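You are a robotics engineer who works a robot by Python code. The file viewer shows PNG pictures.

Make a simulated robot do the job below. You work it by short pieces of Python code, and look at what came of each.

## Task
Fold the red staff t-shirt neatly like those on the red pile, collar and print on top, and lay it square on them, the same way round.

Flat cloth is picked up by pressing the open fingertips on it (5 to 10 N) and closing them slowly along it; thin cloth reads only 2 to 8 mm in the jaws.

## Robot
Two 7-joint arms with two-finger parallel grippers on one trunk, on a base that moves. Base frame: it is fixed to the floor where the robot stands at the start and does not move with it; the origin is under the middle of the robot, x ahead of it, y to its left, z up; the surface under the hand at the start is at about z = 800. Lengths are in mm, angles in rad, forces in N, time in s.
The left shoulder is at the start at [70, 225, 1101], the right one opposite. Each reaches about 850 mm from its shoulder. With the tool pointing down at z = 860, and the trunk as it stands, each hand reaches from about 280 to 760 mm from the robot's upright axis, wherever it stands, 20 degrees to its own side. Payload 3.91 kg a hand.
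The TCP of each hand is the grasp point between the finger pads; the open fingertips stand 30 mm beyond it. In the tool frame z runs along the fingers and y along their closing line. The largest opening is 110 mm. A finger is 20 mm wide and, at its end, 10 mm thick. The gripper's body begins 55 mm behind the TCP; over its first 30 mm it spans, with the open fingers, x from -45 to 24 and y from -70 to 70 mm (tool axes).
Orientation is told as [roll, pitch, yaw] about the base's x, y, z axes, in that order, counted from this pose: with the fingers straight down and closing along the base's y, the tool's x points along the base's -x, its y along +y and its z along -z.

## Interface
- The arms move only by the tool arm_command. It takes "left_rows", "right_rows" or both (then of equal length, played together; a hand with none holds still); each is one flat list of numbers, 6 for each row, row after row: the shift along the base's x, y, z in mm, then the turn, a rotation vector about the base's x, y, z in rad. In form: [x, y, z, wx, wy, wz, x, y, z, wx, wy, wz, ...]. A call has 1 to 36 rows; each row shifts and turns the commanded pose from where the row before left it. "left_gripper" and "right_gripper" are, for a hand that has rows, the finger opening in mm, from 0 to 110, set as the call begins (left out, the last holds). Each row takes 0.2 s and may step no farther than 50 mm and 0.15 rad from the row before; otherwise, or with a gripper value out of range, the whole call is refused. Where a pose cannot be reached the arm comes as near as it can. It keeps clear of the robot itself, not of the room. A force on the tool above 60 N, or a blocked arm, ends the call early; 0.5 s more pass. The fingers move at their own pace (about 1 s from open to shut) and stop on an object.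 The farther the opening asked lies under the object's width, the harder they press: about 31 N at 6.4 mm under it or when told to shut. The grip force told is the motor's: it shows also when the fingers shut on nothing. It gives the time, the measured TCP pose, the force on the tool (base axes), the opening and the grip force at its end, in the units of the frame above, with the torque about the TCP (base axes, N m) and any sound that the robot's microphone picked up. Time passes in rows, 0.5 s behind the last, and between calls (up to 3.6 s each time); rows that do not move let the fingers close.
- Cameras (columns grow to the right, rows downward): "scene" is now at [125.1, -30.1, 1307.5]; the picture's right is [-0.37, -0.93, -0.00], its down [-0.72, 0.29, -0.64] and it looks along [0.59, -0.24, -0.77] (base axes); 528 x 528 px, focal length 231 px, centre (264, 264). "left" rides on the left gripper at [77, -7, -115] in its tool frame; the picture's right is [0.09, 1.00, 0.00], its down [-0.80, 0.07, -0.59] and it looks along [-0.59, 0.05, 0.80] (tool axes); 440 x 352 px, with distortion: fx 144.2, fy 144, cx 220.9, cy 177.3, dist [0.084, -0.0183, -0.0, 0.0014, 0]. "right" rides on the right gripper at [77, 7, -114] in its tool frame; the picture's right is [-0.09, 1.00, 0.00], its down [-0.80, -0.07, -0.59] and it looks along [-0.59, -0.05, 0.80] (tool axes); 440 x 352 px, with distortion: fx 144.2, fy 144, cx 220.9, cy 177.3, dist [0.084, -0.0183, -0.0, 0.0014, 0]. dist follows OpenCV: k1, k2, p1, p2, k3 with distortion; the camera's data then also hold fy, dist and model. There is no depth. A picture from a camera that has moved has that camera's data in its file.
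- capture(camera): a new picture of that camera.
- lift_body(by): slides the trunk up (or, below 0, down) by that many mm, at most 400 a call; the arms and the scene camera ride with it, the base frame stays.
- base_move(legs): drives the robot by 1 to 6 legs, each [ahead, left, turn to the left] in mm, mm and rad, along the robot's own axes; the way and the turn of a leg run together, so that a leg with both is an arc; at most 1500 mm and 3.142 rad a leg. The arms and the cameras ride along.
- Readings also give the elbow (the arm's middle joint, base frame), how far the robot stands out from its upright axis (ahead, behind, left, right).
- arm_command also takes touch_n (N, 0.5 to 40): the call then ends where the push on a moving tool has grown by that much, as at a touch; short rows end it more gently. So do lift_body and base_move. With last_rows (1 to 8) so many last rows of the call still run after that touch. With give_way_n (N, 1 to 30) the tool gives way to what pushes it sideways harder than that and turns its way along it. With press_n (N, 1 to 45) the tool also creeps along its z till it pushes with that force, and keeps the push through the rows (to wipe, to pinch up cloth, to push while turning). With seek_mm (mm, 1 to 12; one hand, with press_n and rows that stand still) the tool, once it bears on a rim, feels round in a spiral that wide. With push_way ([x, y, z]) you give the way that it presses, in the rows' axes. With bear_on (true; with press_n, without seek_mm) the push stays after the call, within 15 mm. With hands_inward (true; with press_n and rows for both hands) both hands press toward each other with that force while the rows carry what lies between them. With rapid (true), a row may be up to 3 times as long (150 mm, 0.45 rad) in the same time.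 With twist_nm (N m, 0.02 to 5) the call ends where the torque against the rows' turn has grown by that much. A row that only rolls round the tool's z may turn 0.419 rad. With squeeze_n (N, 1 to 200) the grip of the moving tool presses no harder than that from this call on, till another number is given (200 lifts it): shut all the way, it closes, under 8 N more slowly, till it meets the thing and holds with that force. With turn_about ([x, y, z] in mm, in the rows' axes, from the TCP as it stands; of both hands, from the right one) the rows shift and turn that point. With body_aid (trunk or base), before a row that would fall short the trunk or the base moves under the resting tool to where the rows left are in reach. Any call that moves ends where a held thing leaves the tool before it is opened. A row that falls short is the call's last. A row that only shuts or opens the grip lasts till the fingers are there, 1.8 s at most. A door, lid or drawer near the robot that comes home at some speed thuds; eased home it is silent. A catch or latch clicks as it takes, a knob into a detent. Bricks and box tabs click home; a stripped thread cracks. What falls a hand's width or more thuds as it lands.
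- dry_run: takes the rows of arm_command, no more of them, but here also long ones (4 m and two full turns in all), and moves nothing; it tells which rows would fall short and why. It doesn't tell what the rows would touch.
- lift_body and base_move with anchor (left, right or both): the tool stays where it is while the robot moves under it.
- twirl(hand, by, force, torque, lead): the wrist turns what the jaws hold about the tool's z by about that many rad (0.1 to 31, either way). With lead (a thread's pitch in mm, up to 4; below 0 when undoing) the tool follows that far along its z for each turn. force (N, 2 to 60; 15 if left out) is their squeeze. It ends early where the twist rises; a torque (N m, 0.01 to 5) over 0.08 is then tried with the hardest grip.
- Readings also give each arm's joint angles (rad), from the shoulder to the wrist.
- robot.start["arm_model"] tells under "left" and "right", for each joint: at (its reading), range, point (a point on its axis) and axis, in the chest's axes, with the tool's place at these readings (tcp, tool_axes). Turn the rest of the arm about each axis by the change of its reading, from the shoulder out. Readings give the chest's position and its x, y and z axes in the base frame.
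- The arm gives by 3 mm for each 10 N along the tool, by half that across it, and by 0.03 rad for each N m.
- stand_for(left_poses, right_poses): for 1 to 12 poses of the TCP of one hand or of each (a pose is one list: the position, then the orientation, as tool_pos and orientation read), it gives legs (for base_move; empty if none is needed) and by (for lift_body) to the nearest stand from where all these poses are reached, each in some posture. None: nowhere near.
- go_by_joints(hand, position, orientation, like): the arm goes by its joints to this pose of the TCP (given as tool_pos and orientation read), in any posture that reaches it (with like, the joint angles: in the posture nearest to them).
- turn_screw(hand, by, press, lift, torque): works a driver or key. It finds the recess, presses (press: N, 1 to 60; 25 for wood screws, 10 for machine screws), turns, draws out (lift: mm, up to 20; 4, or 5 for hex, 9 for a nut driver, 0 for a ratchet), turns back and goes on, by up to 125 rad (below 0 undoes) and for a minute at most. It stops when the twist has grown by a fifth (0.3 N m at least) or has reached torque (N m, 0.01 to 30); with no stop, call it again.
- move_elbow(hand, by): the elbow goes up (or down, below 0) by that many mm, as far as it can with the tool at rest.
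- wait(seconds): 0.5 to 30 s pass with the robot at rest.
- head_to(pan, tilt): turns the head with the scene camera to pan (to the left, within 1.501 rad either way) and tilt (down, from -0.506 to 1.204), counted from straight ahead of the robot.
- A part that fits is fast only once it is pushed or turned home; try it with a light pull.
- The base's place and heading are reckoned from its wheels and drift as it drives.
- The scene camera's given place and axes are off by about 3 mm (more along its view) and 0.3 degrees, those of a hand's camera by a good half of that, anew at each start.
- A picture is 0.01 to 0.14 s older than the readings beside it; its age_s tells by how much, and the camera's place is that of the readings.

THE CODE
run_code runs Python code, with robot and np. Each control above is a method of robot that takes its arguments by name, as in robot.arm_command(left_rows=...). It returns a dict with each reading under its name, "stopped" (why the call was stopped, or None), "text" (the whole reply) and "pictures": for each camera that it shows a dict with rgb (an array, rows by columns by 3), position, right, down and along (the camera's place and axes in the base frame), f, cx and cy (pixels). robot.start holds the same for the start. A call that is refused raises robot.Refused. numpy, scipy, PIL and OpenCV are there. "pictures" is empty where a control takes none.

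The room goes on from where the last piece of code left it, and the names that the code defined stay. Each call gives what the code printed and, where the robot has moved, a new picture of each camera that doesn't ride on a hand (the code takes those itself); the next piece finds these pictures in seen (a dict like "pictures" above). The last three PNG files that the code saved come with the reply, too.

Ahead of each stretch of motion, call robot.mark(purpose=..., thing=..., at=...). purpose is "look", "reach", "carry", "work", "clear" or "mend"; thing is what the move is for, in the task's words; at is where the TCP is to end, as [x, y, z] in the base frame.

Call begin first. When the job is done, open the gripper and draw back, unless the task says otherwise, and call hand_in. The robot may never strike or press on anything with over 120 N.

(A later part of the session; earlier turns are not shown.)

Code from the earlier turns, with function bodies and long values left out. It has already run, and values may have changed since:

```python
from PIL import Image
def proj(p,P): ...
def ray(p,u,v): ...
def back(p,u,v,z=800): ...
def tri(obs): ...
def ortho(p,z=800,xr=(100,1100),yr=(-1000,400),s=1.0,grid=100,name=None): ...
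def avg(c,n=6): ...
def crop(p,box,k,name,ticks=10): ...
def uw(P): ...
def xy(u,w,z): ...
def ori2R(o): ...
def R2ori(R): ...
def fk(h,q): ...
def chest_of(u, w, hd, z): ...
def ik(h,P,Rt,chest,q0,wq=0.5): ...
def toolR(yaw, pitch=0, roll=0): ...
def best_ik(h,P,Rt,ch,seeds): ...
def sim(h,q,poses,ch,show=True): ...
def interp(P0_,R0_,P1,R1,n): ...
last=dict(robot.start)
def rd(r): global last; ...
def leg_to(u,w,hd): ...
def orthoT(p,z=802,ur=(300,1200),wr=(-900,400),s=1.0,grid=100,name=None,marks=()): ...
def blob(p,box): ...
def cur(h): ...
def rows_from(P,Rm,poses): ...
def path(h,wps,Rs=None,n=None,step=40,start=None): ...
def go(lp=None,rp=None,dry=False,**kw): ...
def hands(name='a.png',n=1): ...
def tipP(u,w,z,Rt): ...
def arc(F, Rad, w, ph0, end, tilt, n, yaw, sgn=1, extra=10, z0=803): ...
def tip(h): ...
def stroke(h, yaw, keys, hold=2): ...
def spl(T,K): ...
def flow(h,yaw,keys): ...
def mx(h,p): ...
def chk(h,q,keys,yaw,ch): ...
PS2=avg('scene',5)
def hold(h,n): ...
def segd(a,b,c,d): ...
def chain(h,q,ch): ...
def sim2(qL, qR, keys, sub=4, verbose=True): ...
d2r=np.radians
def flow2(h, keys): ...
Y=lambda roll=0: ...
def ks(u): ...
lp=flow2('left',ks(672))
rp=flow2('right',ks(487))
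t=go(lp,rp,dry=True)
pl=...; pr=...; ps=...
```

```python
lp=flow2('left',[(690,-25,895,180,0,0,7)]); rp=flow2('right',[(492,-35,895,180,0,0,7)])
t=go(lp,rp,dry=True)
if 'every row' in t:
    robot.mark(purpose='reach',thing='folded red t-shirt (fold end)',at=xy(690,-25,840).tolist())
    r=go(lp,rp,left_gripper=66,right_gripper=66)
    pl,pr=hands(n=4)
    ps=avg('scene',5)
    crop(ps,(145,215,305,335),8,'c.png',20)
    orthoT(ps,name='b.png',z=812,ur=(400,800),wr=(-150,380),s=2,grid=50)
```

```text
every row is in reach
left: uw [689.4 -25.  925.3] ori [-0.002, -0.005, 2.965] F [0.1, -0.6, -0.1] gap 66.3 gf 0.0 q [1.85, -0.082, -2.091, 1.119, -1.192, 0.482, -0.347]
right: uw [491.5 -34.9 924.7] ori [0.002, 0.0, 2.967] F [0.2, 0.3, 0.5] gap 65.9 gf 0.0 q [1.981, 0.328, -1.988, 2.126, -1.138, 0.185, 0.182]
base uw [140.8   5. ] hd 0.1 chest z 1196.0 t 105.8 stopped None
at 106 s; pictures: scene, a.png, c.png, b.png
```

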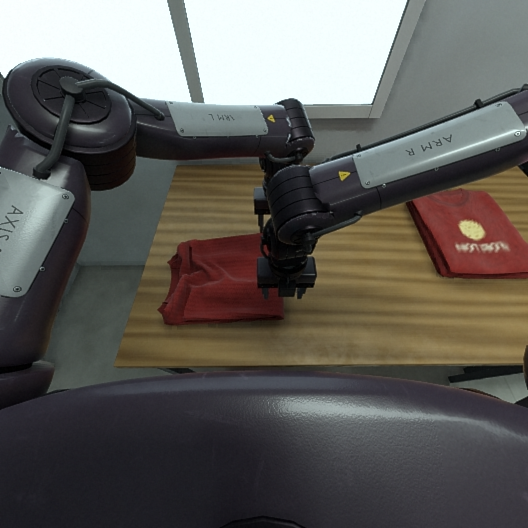

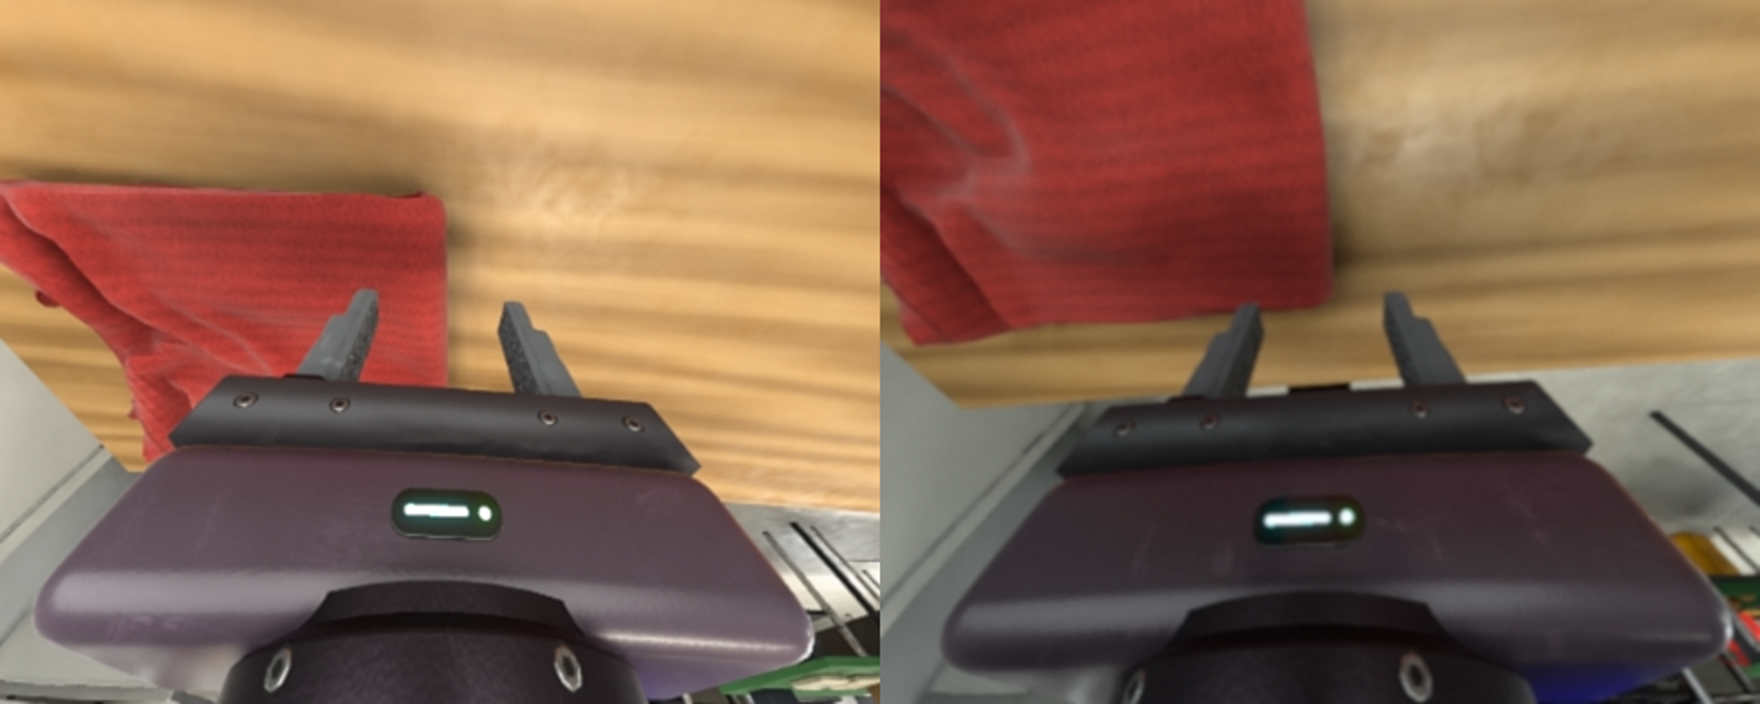

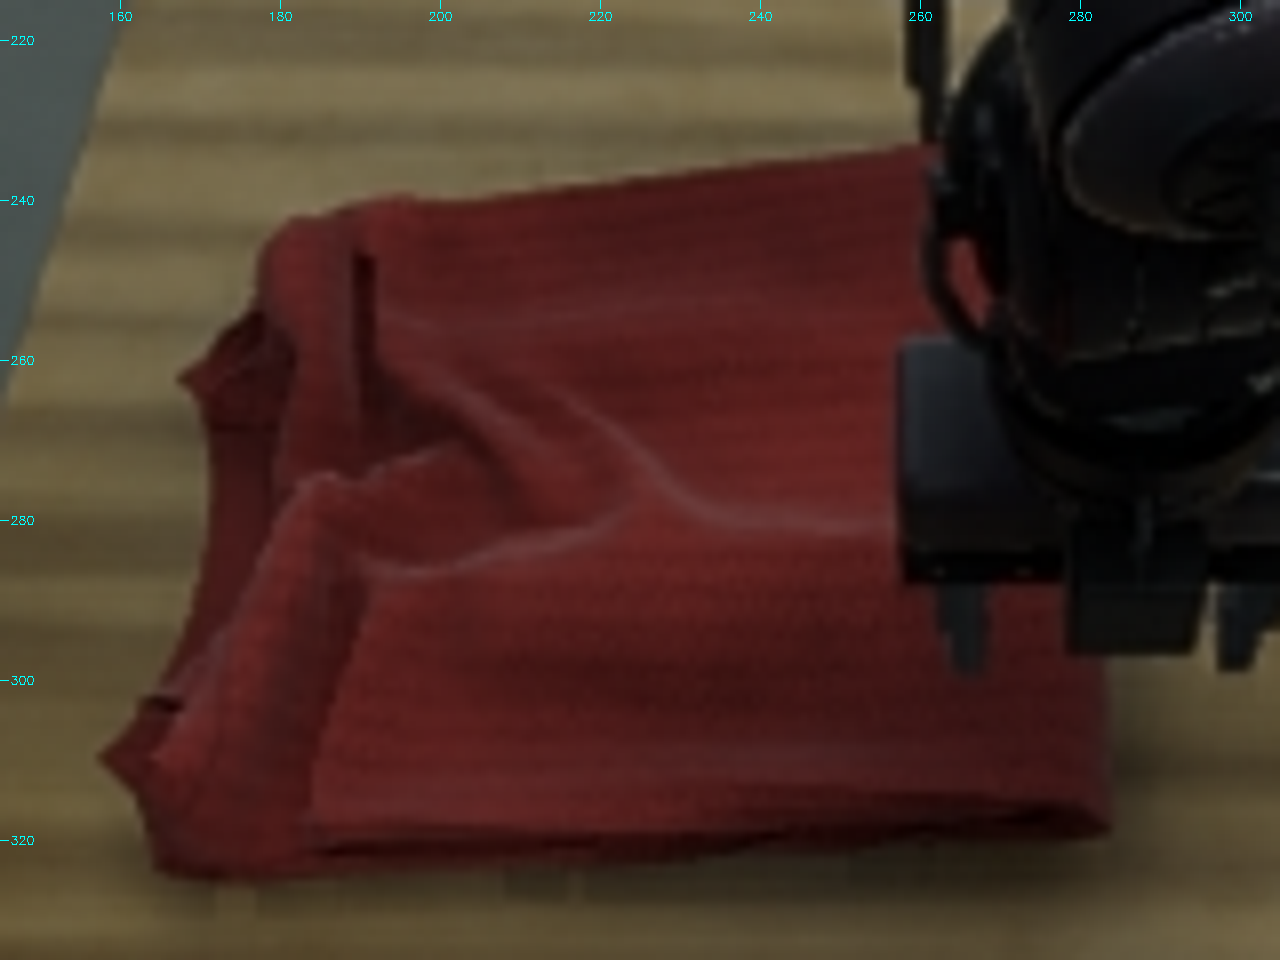

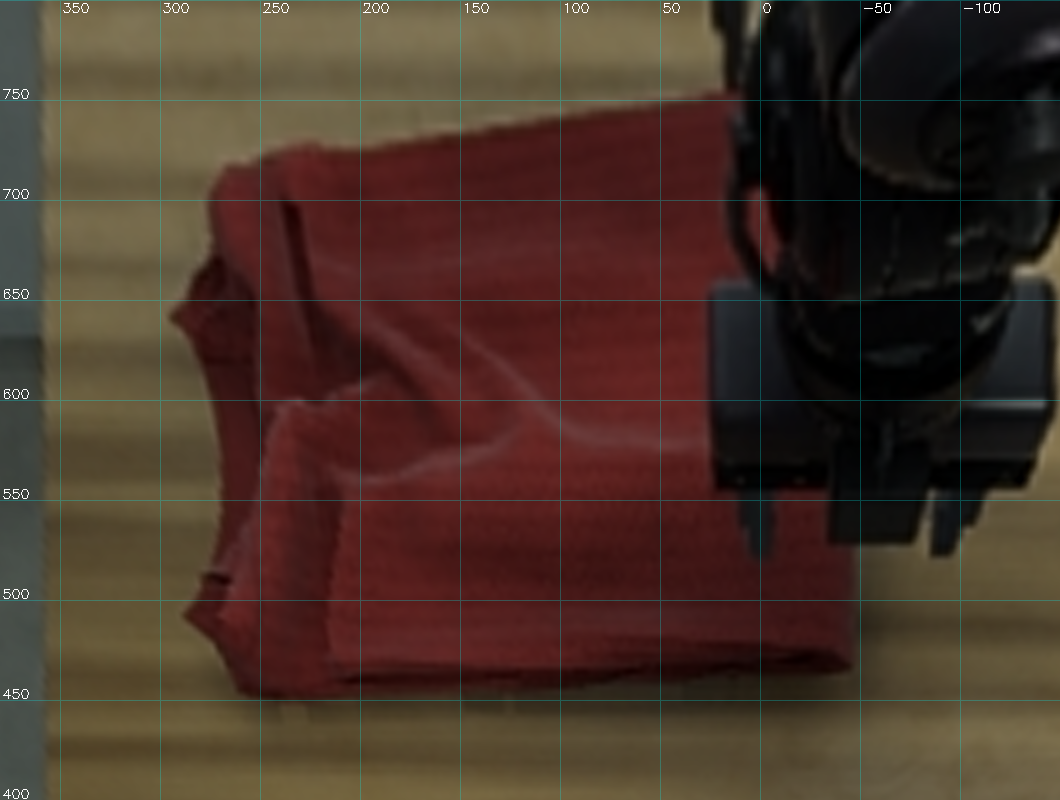

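```python
a=orthoT(pl,z=818,ur=(560,780),wr=(-110,110),s=3,grid=50); b=orthoT(pr,z=818,ur=(400,620),wr=(-110,110),s=3,grid=50)
Image.fromarray(np.hstack([a,b])).save('c.png')
qL=np.array(last['left_joint angles']);qR=np.array(last['right_joint angles'])
T=lambda yaw,p=0,r=0: toolR(d2r(yaw),d2r(p),d2r(r))
b0_=(141,5,0,1196); b1_=(141,5,0,1400)
for ua,zc in ((170,1400),):
  b2_=(ua,-648,0,zc)
  keys=[(b0_,(695,-22,808),T(180),(495,-36,808),T(180)),
   (b0_,(695,40,1000),T(180),(495,26,1000),T(180)),
   (b1_,(695,40,1204),T(180),(495,26,1204),T(180)),
   (b1_,(666,76,1204),T(225),(524,-66,1204),T(225)),
   (b1_,(595,105,1204),T(270),(595,-95,1204),T(270)),
   (b2_,(595+ua-141,-548,1204),T(270),(595+ua-141,-748,1204),T(270)),
   (b2_,(930,-548,1190),T(270,-35),(930,-748,1190),T(270,-35)),
   (b2_,(930,-548,1130),T(270,-35),(930,-748,1130),T(270,-35)),
   (b2_,(800,-548,1020),T(270,-35),(800,-748,1020),T(270,-35)),
   (b2_,(700,-548,920),T(270,-40),(700,-748,920),T(270,-40)),
   (b2_,(620,-548,860),T(270,-50),(620,-748,860),T(270,-50)),
   (b2_,(560,-548,860),T(270,-50),(560,-748,860),T(270,-50)),]
  sim2(qL,qR,keys)
```

```text
[ 141    5    0 1196] (695, -22, 808) L e0 [ 1.66 -0.14 -2.19  0.99 -1.07  0.41 -0.37] | R e0 [ 1.79  0.26 -2.14  2.   -1.02 -0.    0.11] d143
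[ 141    5    0 1196] (695, 40, 1000) L e0 [ 2.06  0.1  -2.07  1.24 -1.32  0.6  -0.47] | R e0 [ 2.13  0.2  -1.77  1.97 -1.27  0.48  0.22] d149
[ 141    5    0 1400] (695, 40, 1204) L e0 [ 2.06  0.1  -2.07  1.24 -1.32  0.6  -0.47] | R e0 [ 2.13  0.2  -1.77  1.97 -1.27  0.48  0.22] d154
[ 141    5    0 1400] (666, 76, 1204) L e0 [ 2.02  0.29 -1.93  1.45 -1.41  0.46  0.33] | R e0 [ 2.24  0.46 -1.95  2.09 -1.22  0.49 -0.75] d165
[ 141    5    0 1400] (595, 105, 1204) L e0 [ 2.04  0.51 -1.83  1.82 -1.45  0.39  1.28] | R e0 [ 2.3   0.42 -2.16  1.88 -1.13  0.55 -1.76] d176
[ 170 -648    0 1400] (624, -548, 1204) L e0 [ 2.04  0.51 -1.83  1.82 -1.45  0.39  1.28] | R e0 [ 2.3   0.42 -2.16  1.88 -1.13  0.55 -1.76] d185
[ 170 -648    0 1400] (930, -548, 1190) L e0 [ 1.86  0.18 -2.09  0.99 -0.93  0.03  0.9 ] | R e0 [ 1.98  0.1  -2.38  1.05 -0.74  0.19 -2.02] d185
[ 170 -648    0 1400] (930, -548, 1130) L e0 [ 1.76  0.17 -2.12  0.97 -0.84 -0.03  0.91] | R e0 [ 1.87  0.09 -2.4   1.02 -0.68  0.12 -2.01] d194
[ 170 -648    0 1400] (800, -548, 1020) L e0 [ 1.68  0.37 -2.18  1.53 -0.75 -0.43  1.12] | R e0 [ 1.83  0.22 -2.44  1.55 -0.62 -0.32 -1.82] d200
[ 170 -648    0 1400] (700, -548, 920) L e0 [ 1.5   0.35 -2.36  1.7  -0.52 -0.83  1.18] | R e0 [ 1.62  0.18 -2.55  1.7  -0.51 -0.75 -1.72] d200
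[ 170 -648    0 1400] (620, -548, 860) L e0 [ 1.24  0.31 -2.55  1.7   0.1  -1.22  0.82] | R e0 [ 1.24  0.31 -2.55  1.7   0.09 -1.22 -2.32] d200
[ 170 -648    0 1400] (560, -548, 860) L e0 [ 0.99  0.39 -2.55  1.72  0.97 -1.27 -0.04] | R e7 [ 1.05  0.38 -2.55  1.74  0.76 -1.29 -2.98] d197
at 106 s; pictures: c.png
```

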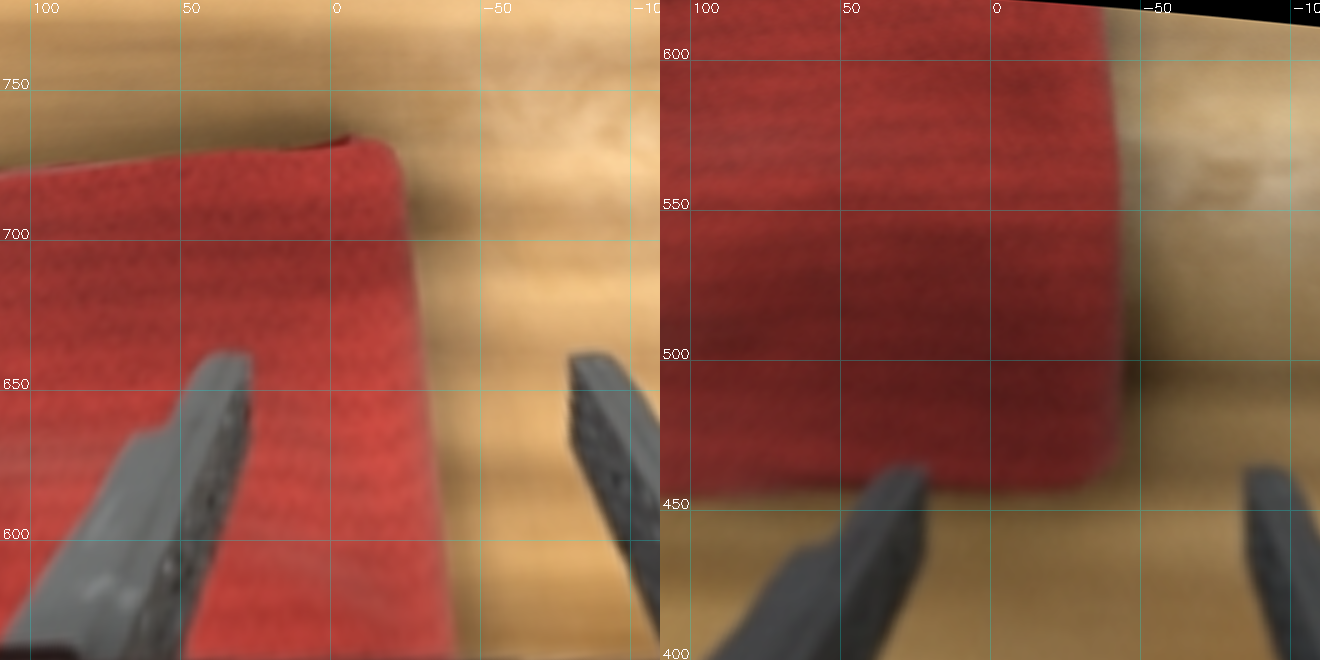

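```python
lp=flow2('left',[(696,-19,850,184.7,0,0,3),(696,-19,817,184.7,0,0,3)]); rp=flow2('right',[(497,-36,850,184.7,0,0,3),(497,-36,817,184.7,0,0,3)])
t=go(lp,rp,dry=True)
if 'every row' in t:
    r=go(lp,rp,left_gripper=60,right_gripper=60)
    rows=[0,0,-3,0,0,0]+[0]*6*5
    r=rd(robot.arm_command(left_rows=rows,right_rows=rows,press_n=7))
    pl,pr=hands(n=2)
```

```text
every row is in reach
left: uw [696.2 -19.1 846.2] ori [-0.003, 0.007, 3.044] F [0.5, -0.7, 1.4] gap 60.4 gf 0.0 q [1.686, -0.108, -2.15, 1.023, -1.105, 0.386, -0.297]
right: uw [496.7 -35.8 846.6] ori [0.002, 0.002, 3.047] F [-0.9, 0.0, 1.0] gap 59.9 gf 0.1 q [1.836, 0.258, -2.135, 2.025, -1.021, 0.021, 0.044]
base uw [140.8   5. ] hd 0.1 chest z 1195.2 t 107.3 stopped None
left: uw [696.4 -18.9 838.5] ori [-0.005, 0.007, 3.044] F [0.6, -1.5, 4.4] gap 60.2 gf 0.1 q [1.667, -0.119, -2.161, 1.002, -1.096, 0.382, -0.302]
right: uw [496.6 -35.6 839.4] ori [-0.004, 0.002, 3.047] F [1.1, 0.1, 4.6] gap 59.9 gf 0.0 q [1.819, 0.255, -2.145, 2.012, -1.009, 0.005, 0.033]
base uw [140.9   4.9] hd 0.1 chest z 1195.3 t 108.9 stopped None
at 109 s; pictures: scene, a.png
```

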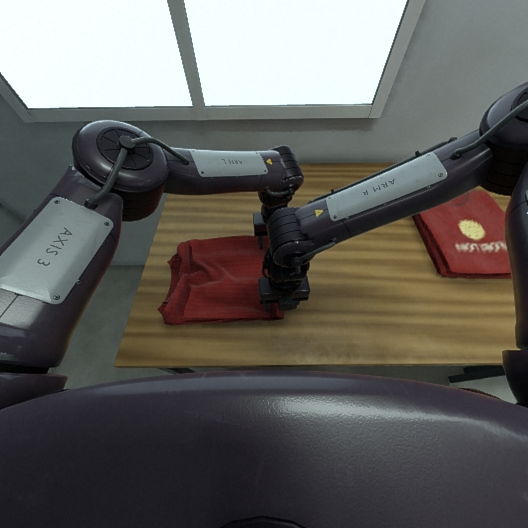

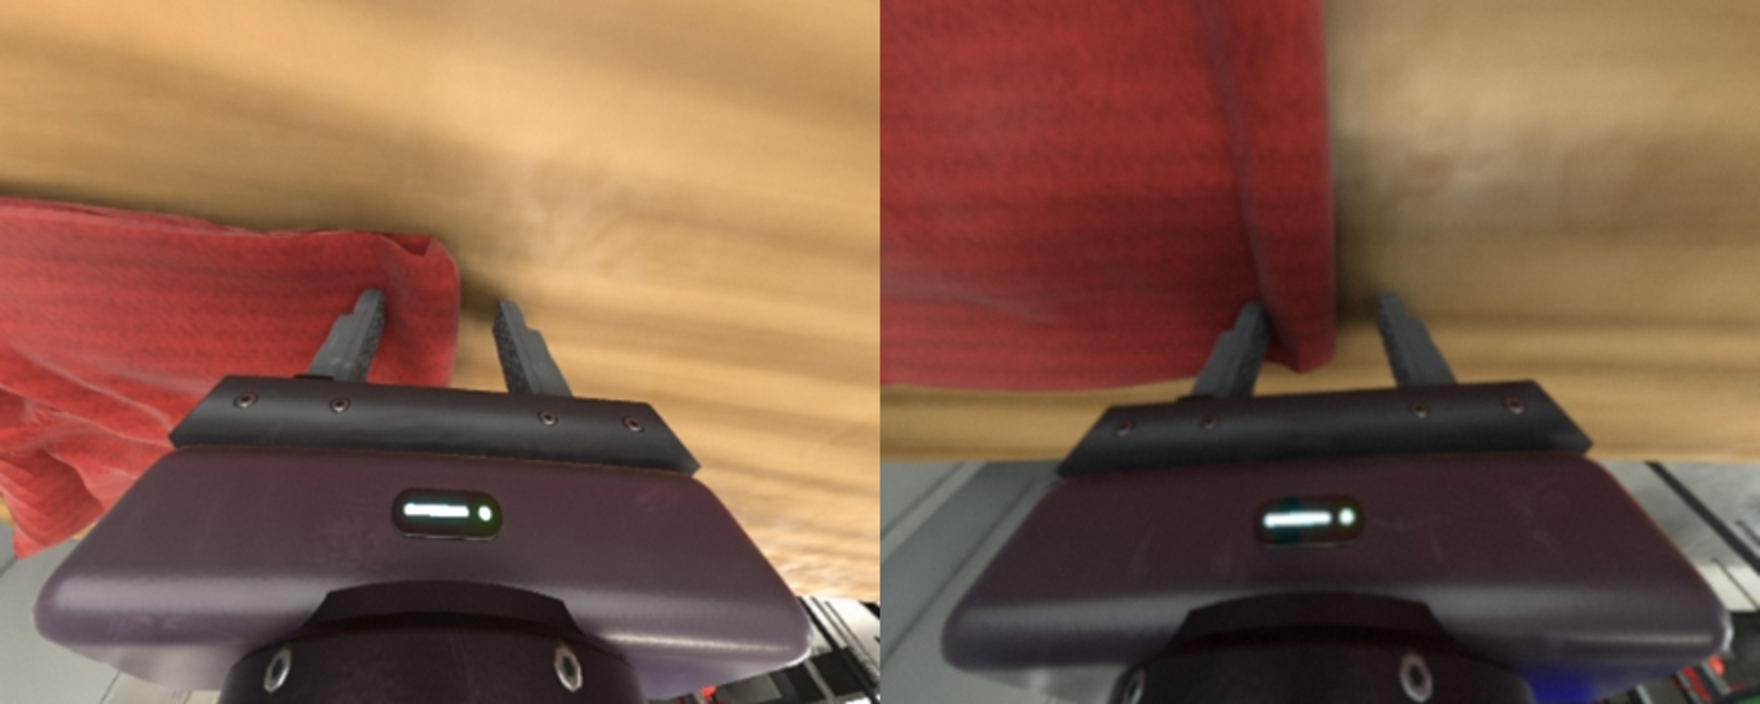

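```python
rows=[0.]*6*6
r=rd(robot.arm_command(left_rows=rows,right_rows=rows,press_n=7,left_gripper=0,right_gripper=0))
pl,pr=hands(n=2)
crop(avg('scene',3),(145,215,325,335),7,'c.png',20)
```

```text
left: uw [696.4 -19.  838. ] ori [-0.002, 0.007, 3.044] F [-0.7, 0.6, 7.1] gap 7.2 gf 31.2 q [1.665, -0.119, -2.161, 0.997, -1.094, 0.382, -0.304]
right: uw [497.2 -34.7 839.4] ori [-0.004, 0.002, 3.047] F [-0.3, 1.2, 7.0] gap 7.2 gf 30.9 q [1.817, 0.255, -2.145, 2.007, -1.009, 0.007, 0.03]
base uw [140.9   4.9] hd 0.1 chest z 1195.3 t 111.7 stopped None
at 112 s; pictures: scene, a.png, c.png
```

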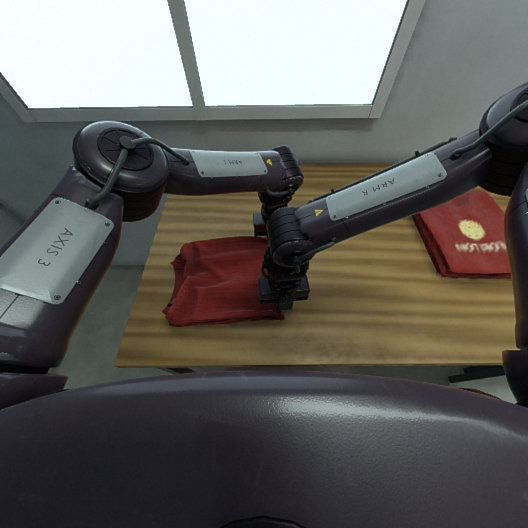

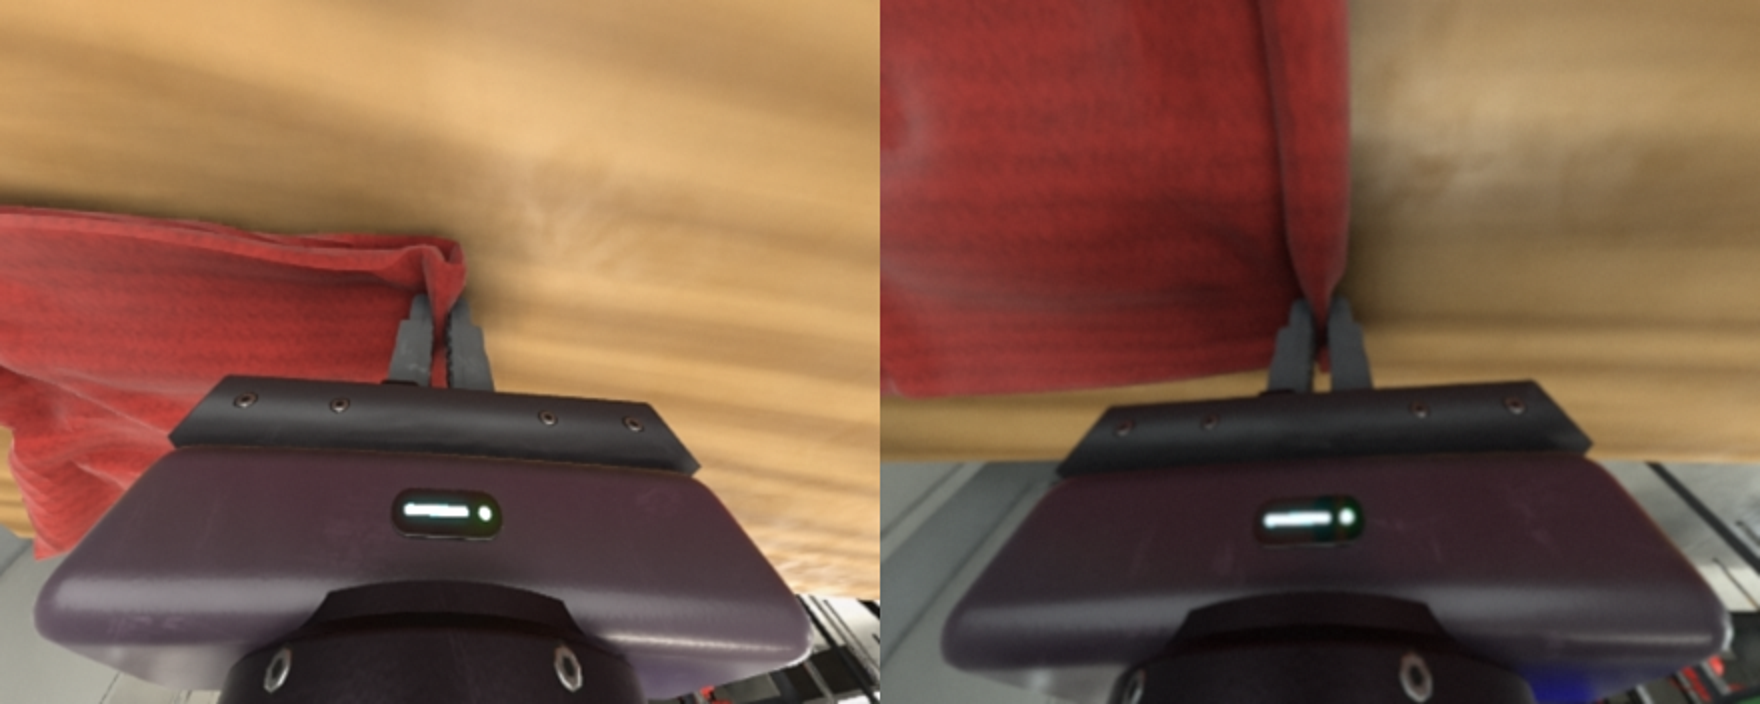

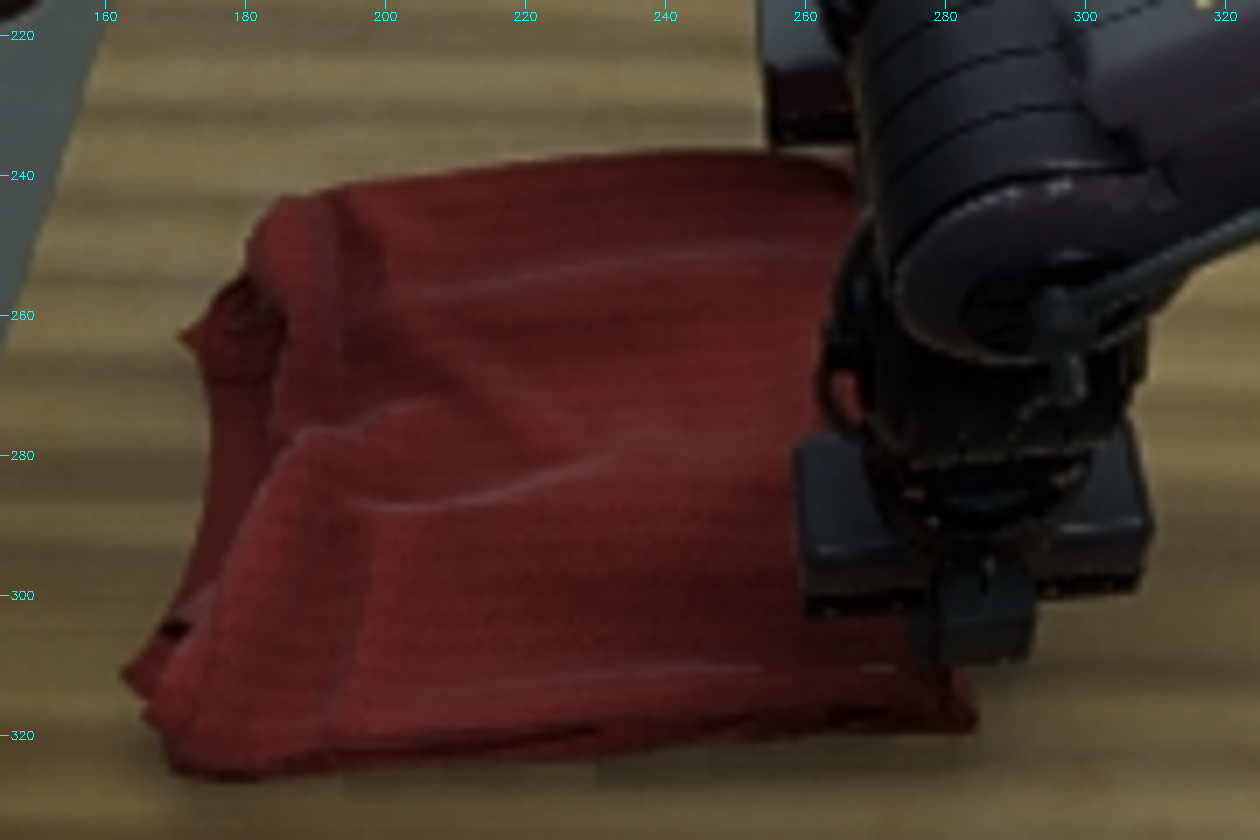

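```python
robot.mark(purpose='carry',thing='folded red t-shirt to the red pile',at=xy(610,-648,875).tolist())
r=rd(robot.lift_body(by=200))
tl,tr=tip('left'),tip('right'); c0=(tl+tr)/2; half=np.linalg.norm((tl-tr)[:2])/2
a0=np.degrees(np.arctan2(*(tl-tr)[[1,0]])); print(c0,half,a0)
def pair(keys,start):
    # keys: (uc,wc,z,ang,pitch,rows); ang: direction from right hand to left hand (0=+u, 90=+w)
    K=np.array([start]+[k[:5] for k in keys],float); T_=np.r_[0,np.cumsum([k[5] for k in keys])]; sp=spl(T_,K); L_=[];R_=[]
    for i in range(1,T_[-1]+1):
        u,w,z,an,p=sp(i); d=half*np.array([np.cos(d2r(an)),np.sin(d2r(an))]); Rt=toolR(d2r(180+an),d2r(p))
        L_.append(tipP(u+d[0],w+d[1],z,Rt)); R_.append(tipP(u-d[0],w-d[1],z,Rt))
    return L_,R_
lp,rp=pair([(594,10,1130,a0,0,6),(596,20,1195,a0+5,0,4),(640,5,1200,90,-12,16)],[*c0,a0,0])
print(mx('left',lp),mx('right',rp))
t=go(lp,rp,dry=True)
crop(avg('scene',3),(145,215,345,375),6,'c.png',20)
```

```text
left: uw [ 696.5  -19.5 1034.6] ori [-0.002, 0.005, 3.044] F [-0.2, 0.2, -1.0] gap 7.0 gf 31.2 q [1.653, -0.115, -2.154, 1.002, -1.094, 0.368, -0.304]
right: uw [ 497.4  -36.2 1036. ] ori [0.0, 0.0, 3.047] F [-0.1, -0.4, -0.4] gap 7.2 gf 30.5 q [1.805, 0.251, -2.15, 2.005, -1.009, -0.005, 0.03]
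base uw [140.8   5. ] hd 0.1 chest z 1397.3 t 114.9 stopped None
[ 596.99  -27.8  1005.3 ] 99.96835965327972 4.817502661348663
(np.float64(26.5), np.float64(0.109)) (np.float64(26.5), np.float64(0.109))
every row is in reach
at 115 s; pictures: scene, c.png
```

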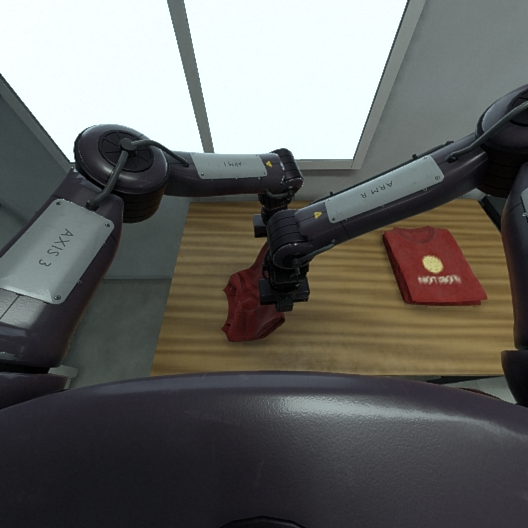

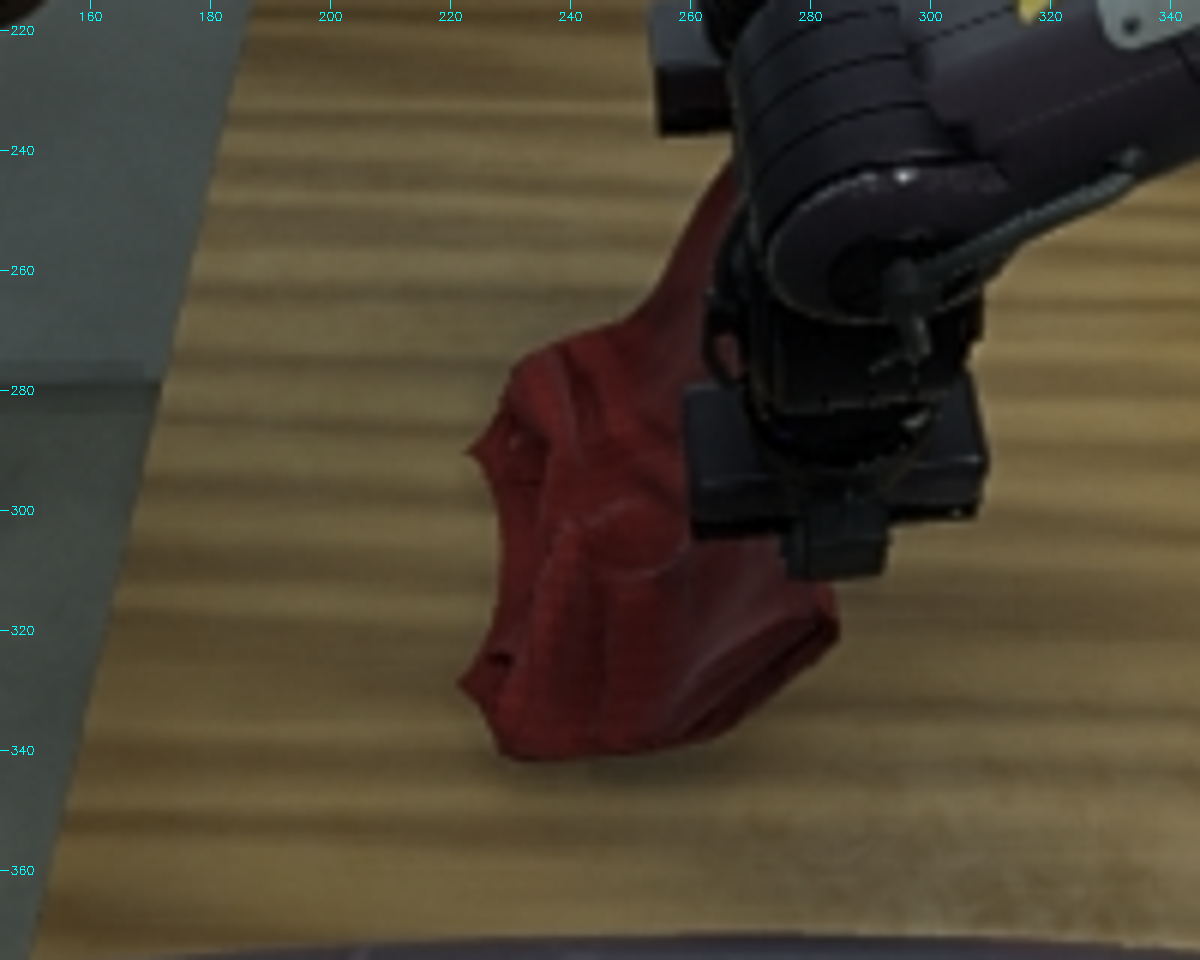

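```python
r=go(lp,rp)
pl,pr=hands(n=2)
ps=avg('scene',4)
crop(ps,(170,190,360,380),5,'c.png',20)
```

```text
left: uw [ 633.6  106.6 1230.2] ori [0.208, -0.002, -1.751] F [0.8, -1.5, -1.3] gap 6.7 gf 31.6 q [2.149, 0.503, -1.962, 1.873, -1.276, 0.243, 1.344]
right: uw [ 633.   -94.1 1230.4] ori [0.209, -0.003, -1.749] F [0.0, 1.3, 1.0] gap 6.8 gf 31.1 q [2.344, 0.412, -2.203, 1.911, -1.045, 0.356, -1.714]
base uw [140.8   5. ] hd 0.1 chest z 1396.6 t 121.5 stopped None
at 122 s; pictures: scene, a.png, c.png
```

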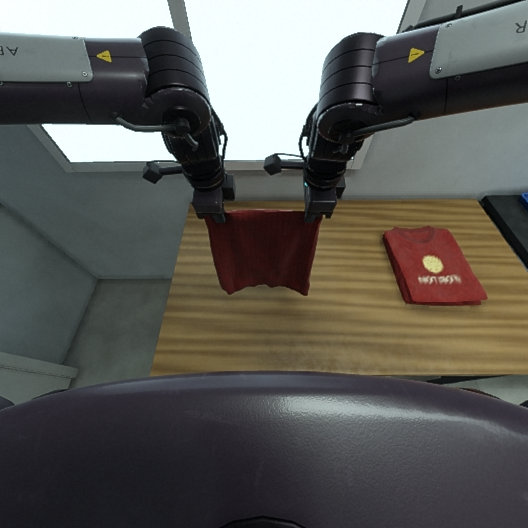

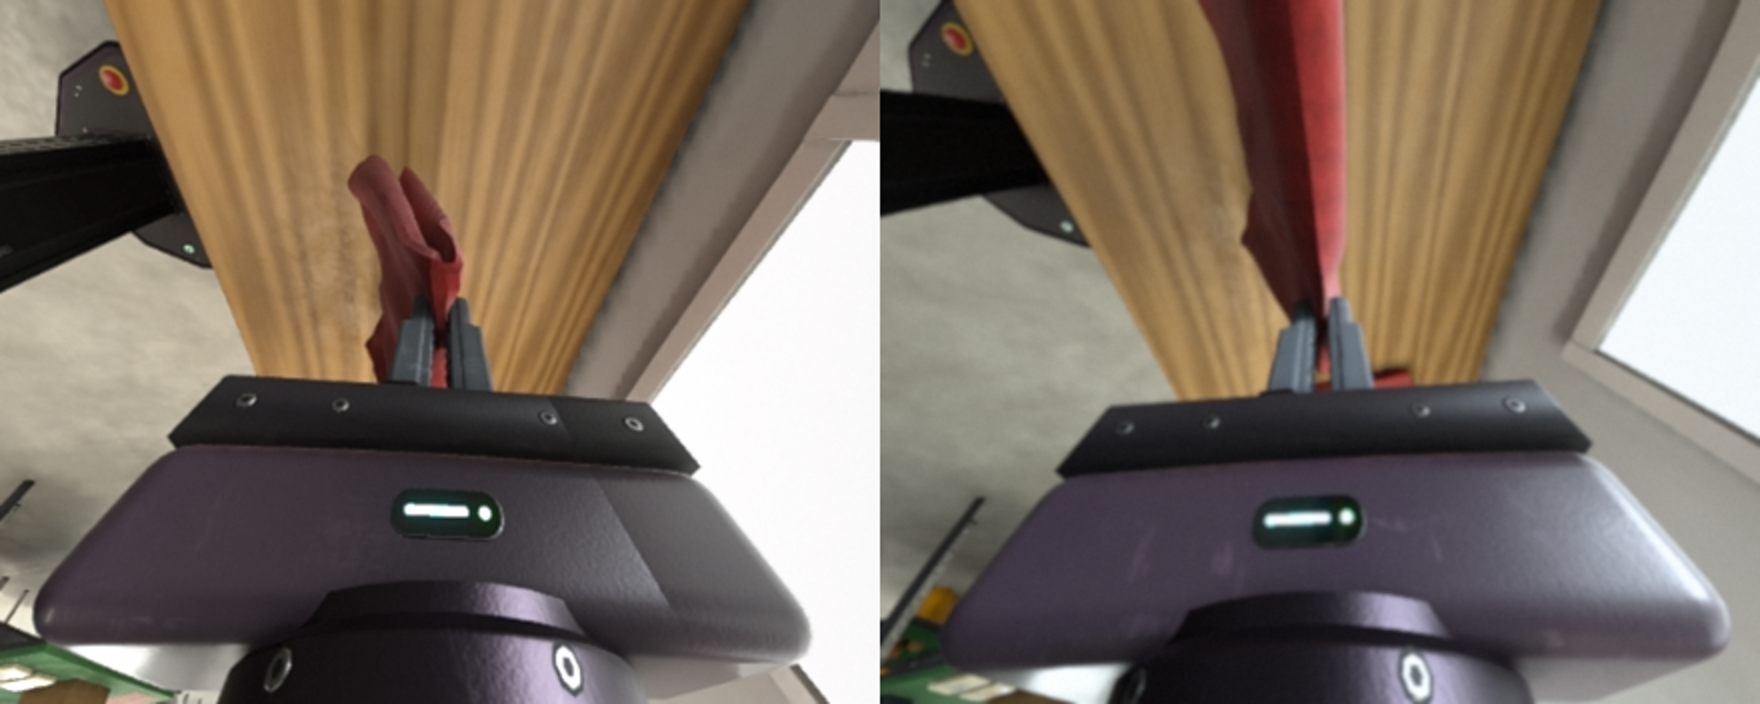

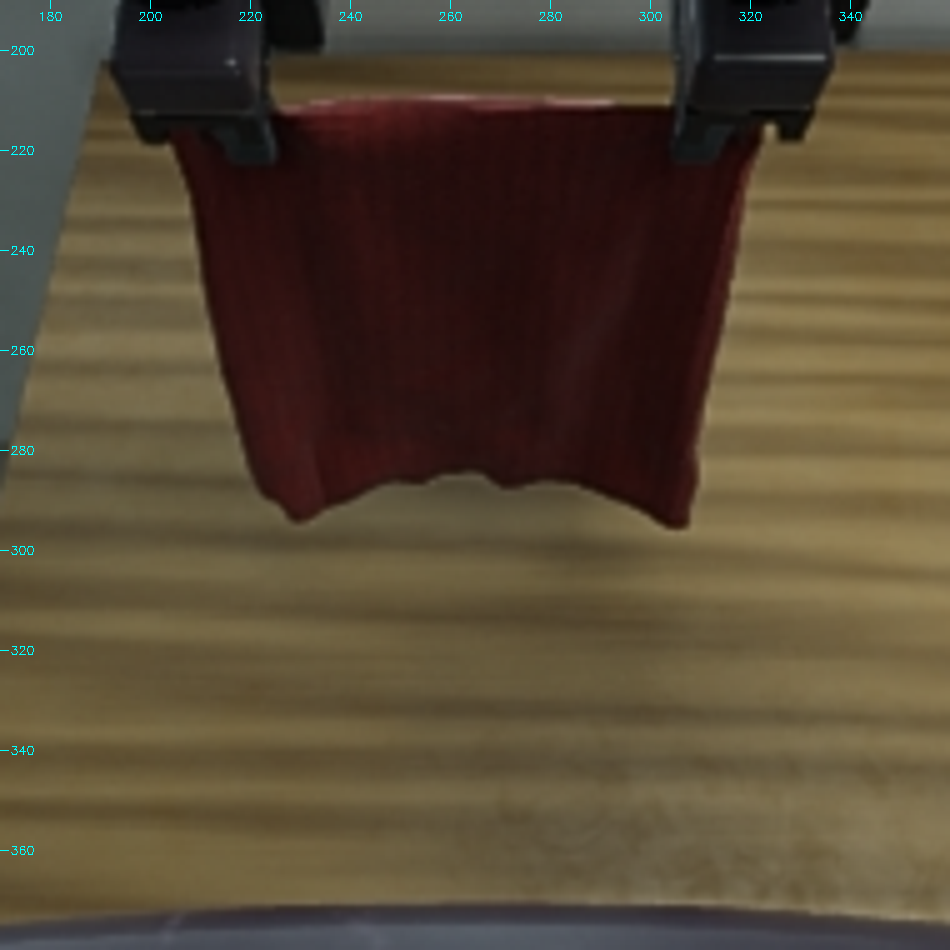

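```python
print('bottom corners',uw(tri([(ps,229.5,294),(pl,185,79)])[0]).round(),uw(tri([(ps,307,295),(pr,181.5,121)])[0]).round())
r=rd(robot.base_move(legs=[leg_to(205,-665,0)]))
r=robot.wait(seconds=1.0)
ps=avg('scene',4)
pl,pr=hands(n=2)
crop(ps,(170,190,360,380),5,'c.png',20)
```

```text
bottom corners [615. 139. 835.] [ 587. -132.  896.]
left: uw [ 699.3 -566.1 1230.1] ori [0.208, 0.0, -1.747] F [-0.3, 0.2, -1.6] gap 6.7 gf 30.6 q [2.147, 0.503, -1.962, 1.873, -1.276, 0.243, 1.344]
right: uw [ 699.6 -766.7 1230.5] ori [0.21, -0.002, -1.745] F [-0.7, 0.0, 0.2] gap 6.8 gf 30.9 q [2.344, 0.412, -2.203, 1.909, -1.045, 0.356, -1.714]
base uw [ 205.5 -664.5] hd 0.2 chest z 1396.6 t 127.0 stopped None
at 128 s; pictures: scene, a.png, c.png
```

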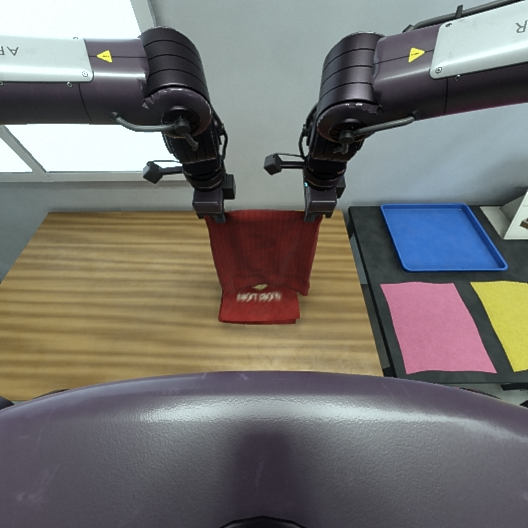

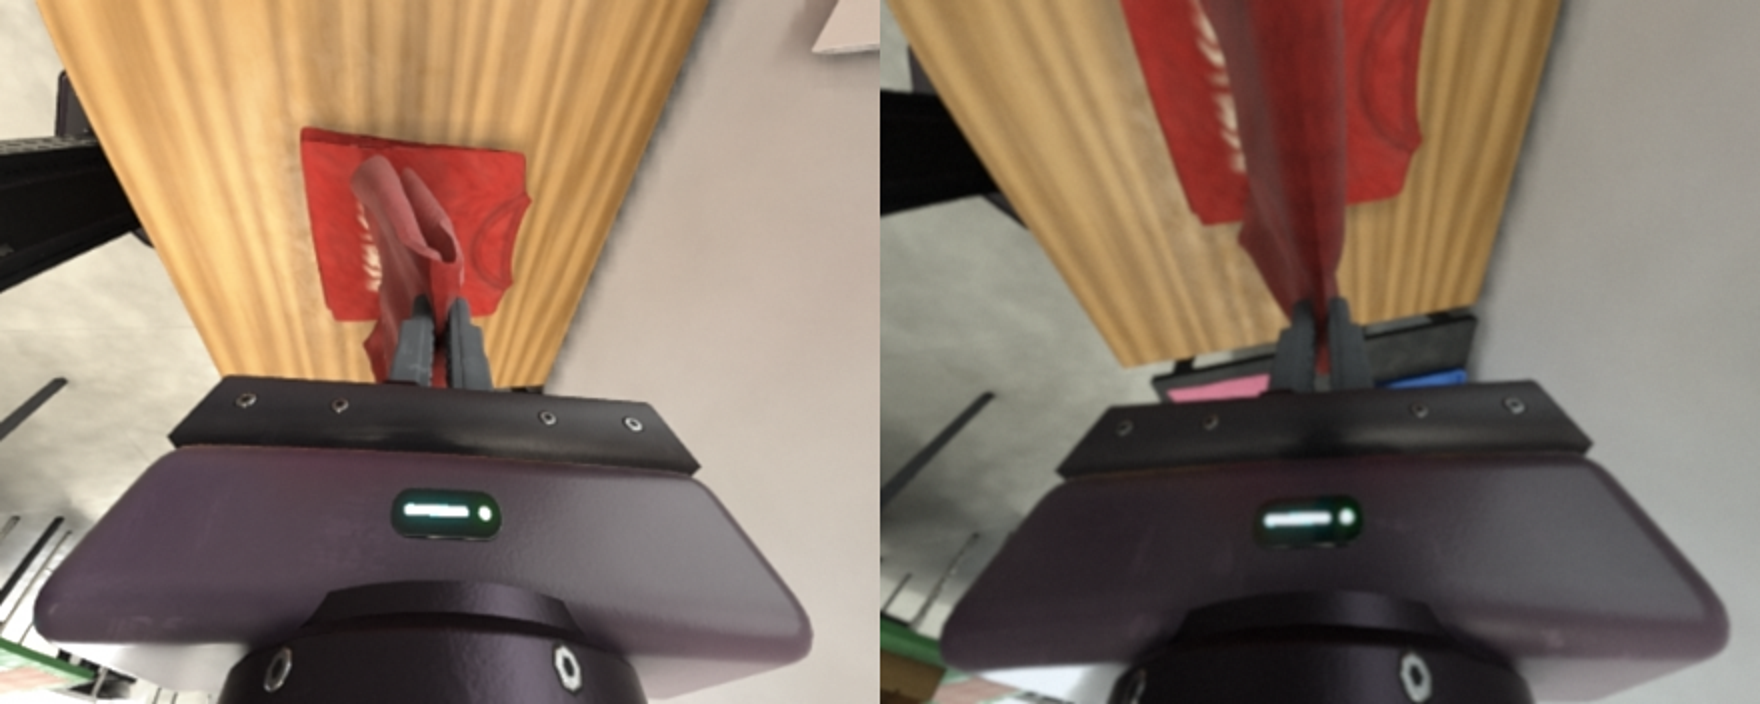

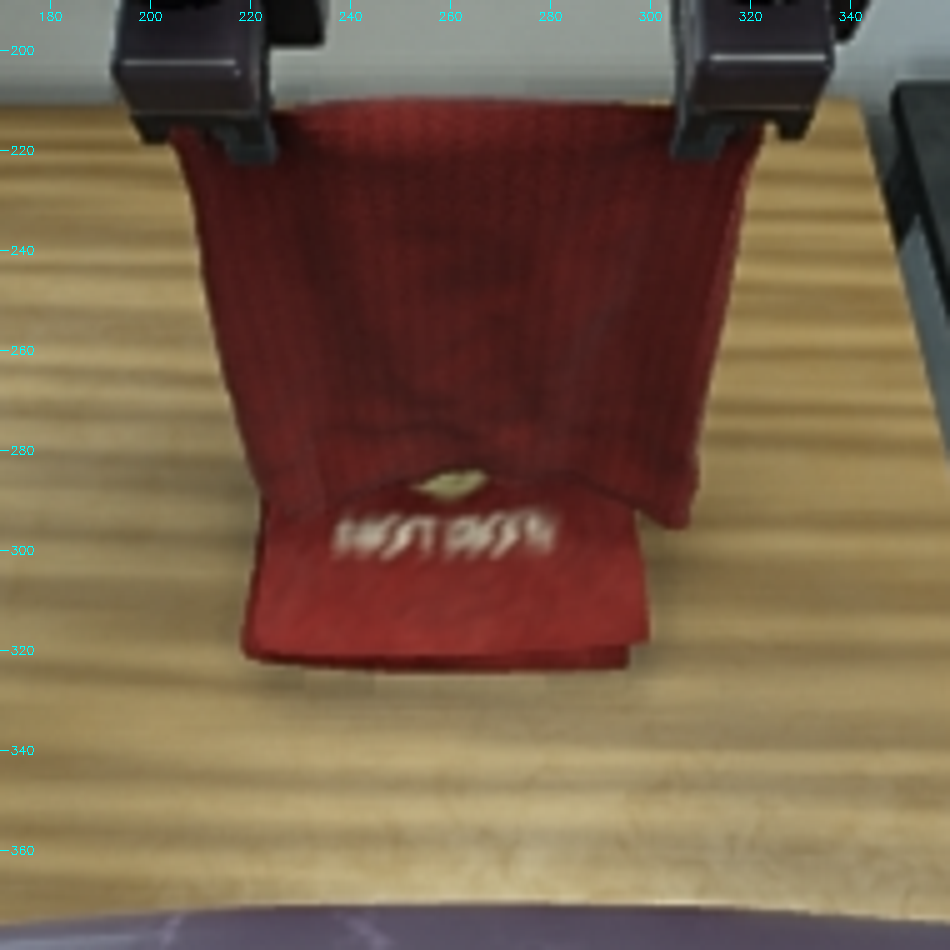

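```python
pl=avg('left',5);pr=avg('right',5);ps=avg('scene',5)
PILE=(pl,pr,ps)
kw=dict(z=834,ur=(540,980),wr=(-840,-460),s=1.5,grid=50)
Image.fromarray(np.hstack([orthoT(pl,**kw),orthoT(pr,**kw),orthoT(ps,**kw)])).save('a.png')
kw=dict(z=834,ur=(540,980),wr=(-840,-460),s=2,grid=50)
orthoT(PS2,name='b.png',**kw)
crop(pl,(140,50,280,200),7,'c.png',20)
X,e=tri([(ps,307,295),(pr,181.5,121),(pl,182.5,171.5)]);print(uw(X),e)
X,e=tri([(ps,229.5,294),(pl,175,90)]);print(uw(X),e)
```

```text
[ 652.78 -803.27  888.5 ] [array([-1.7 ,  1.38]), array([0.18, 0.71]), array([1.1 , 1.13])]
[ 651.95 -548.08  901.29] [array([-1.47,  0.82]), array([1.33, 2.35])]
at 128 s; pictures: a.png, b.png, c.png
```

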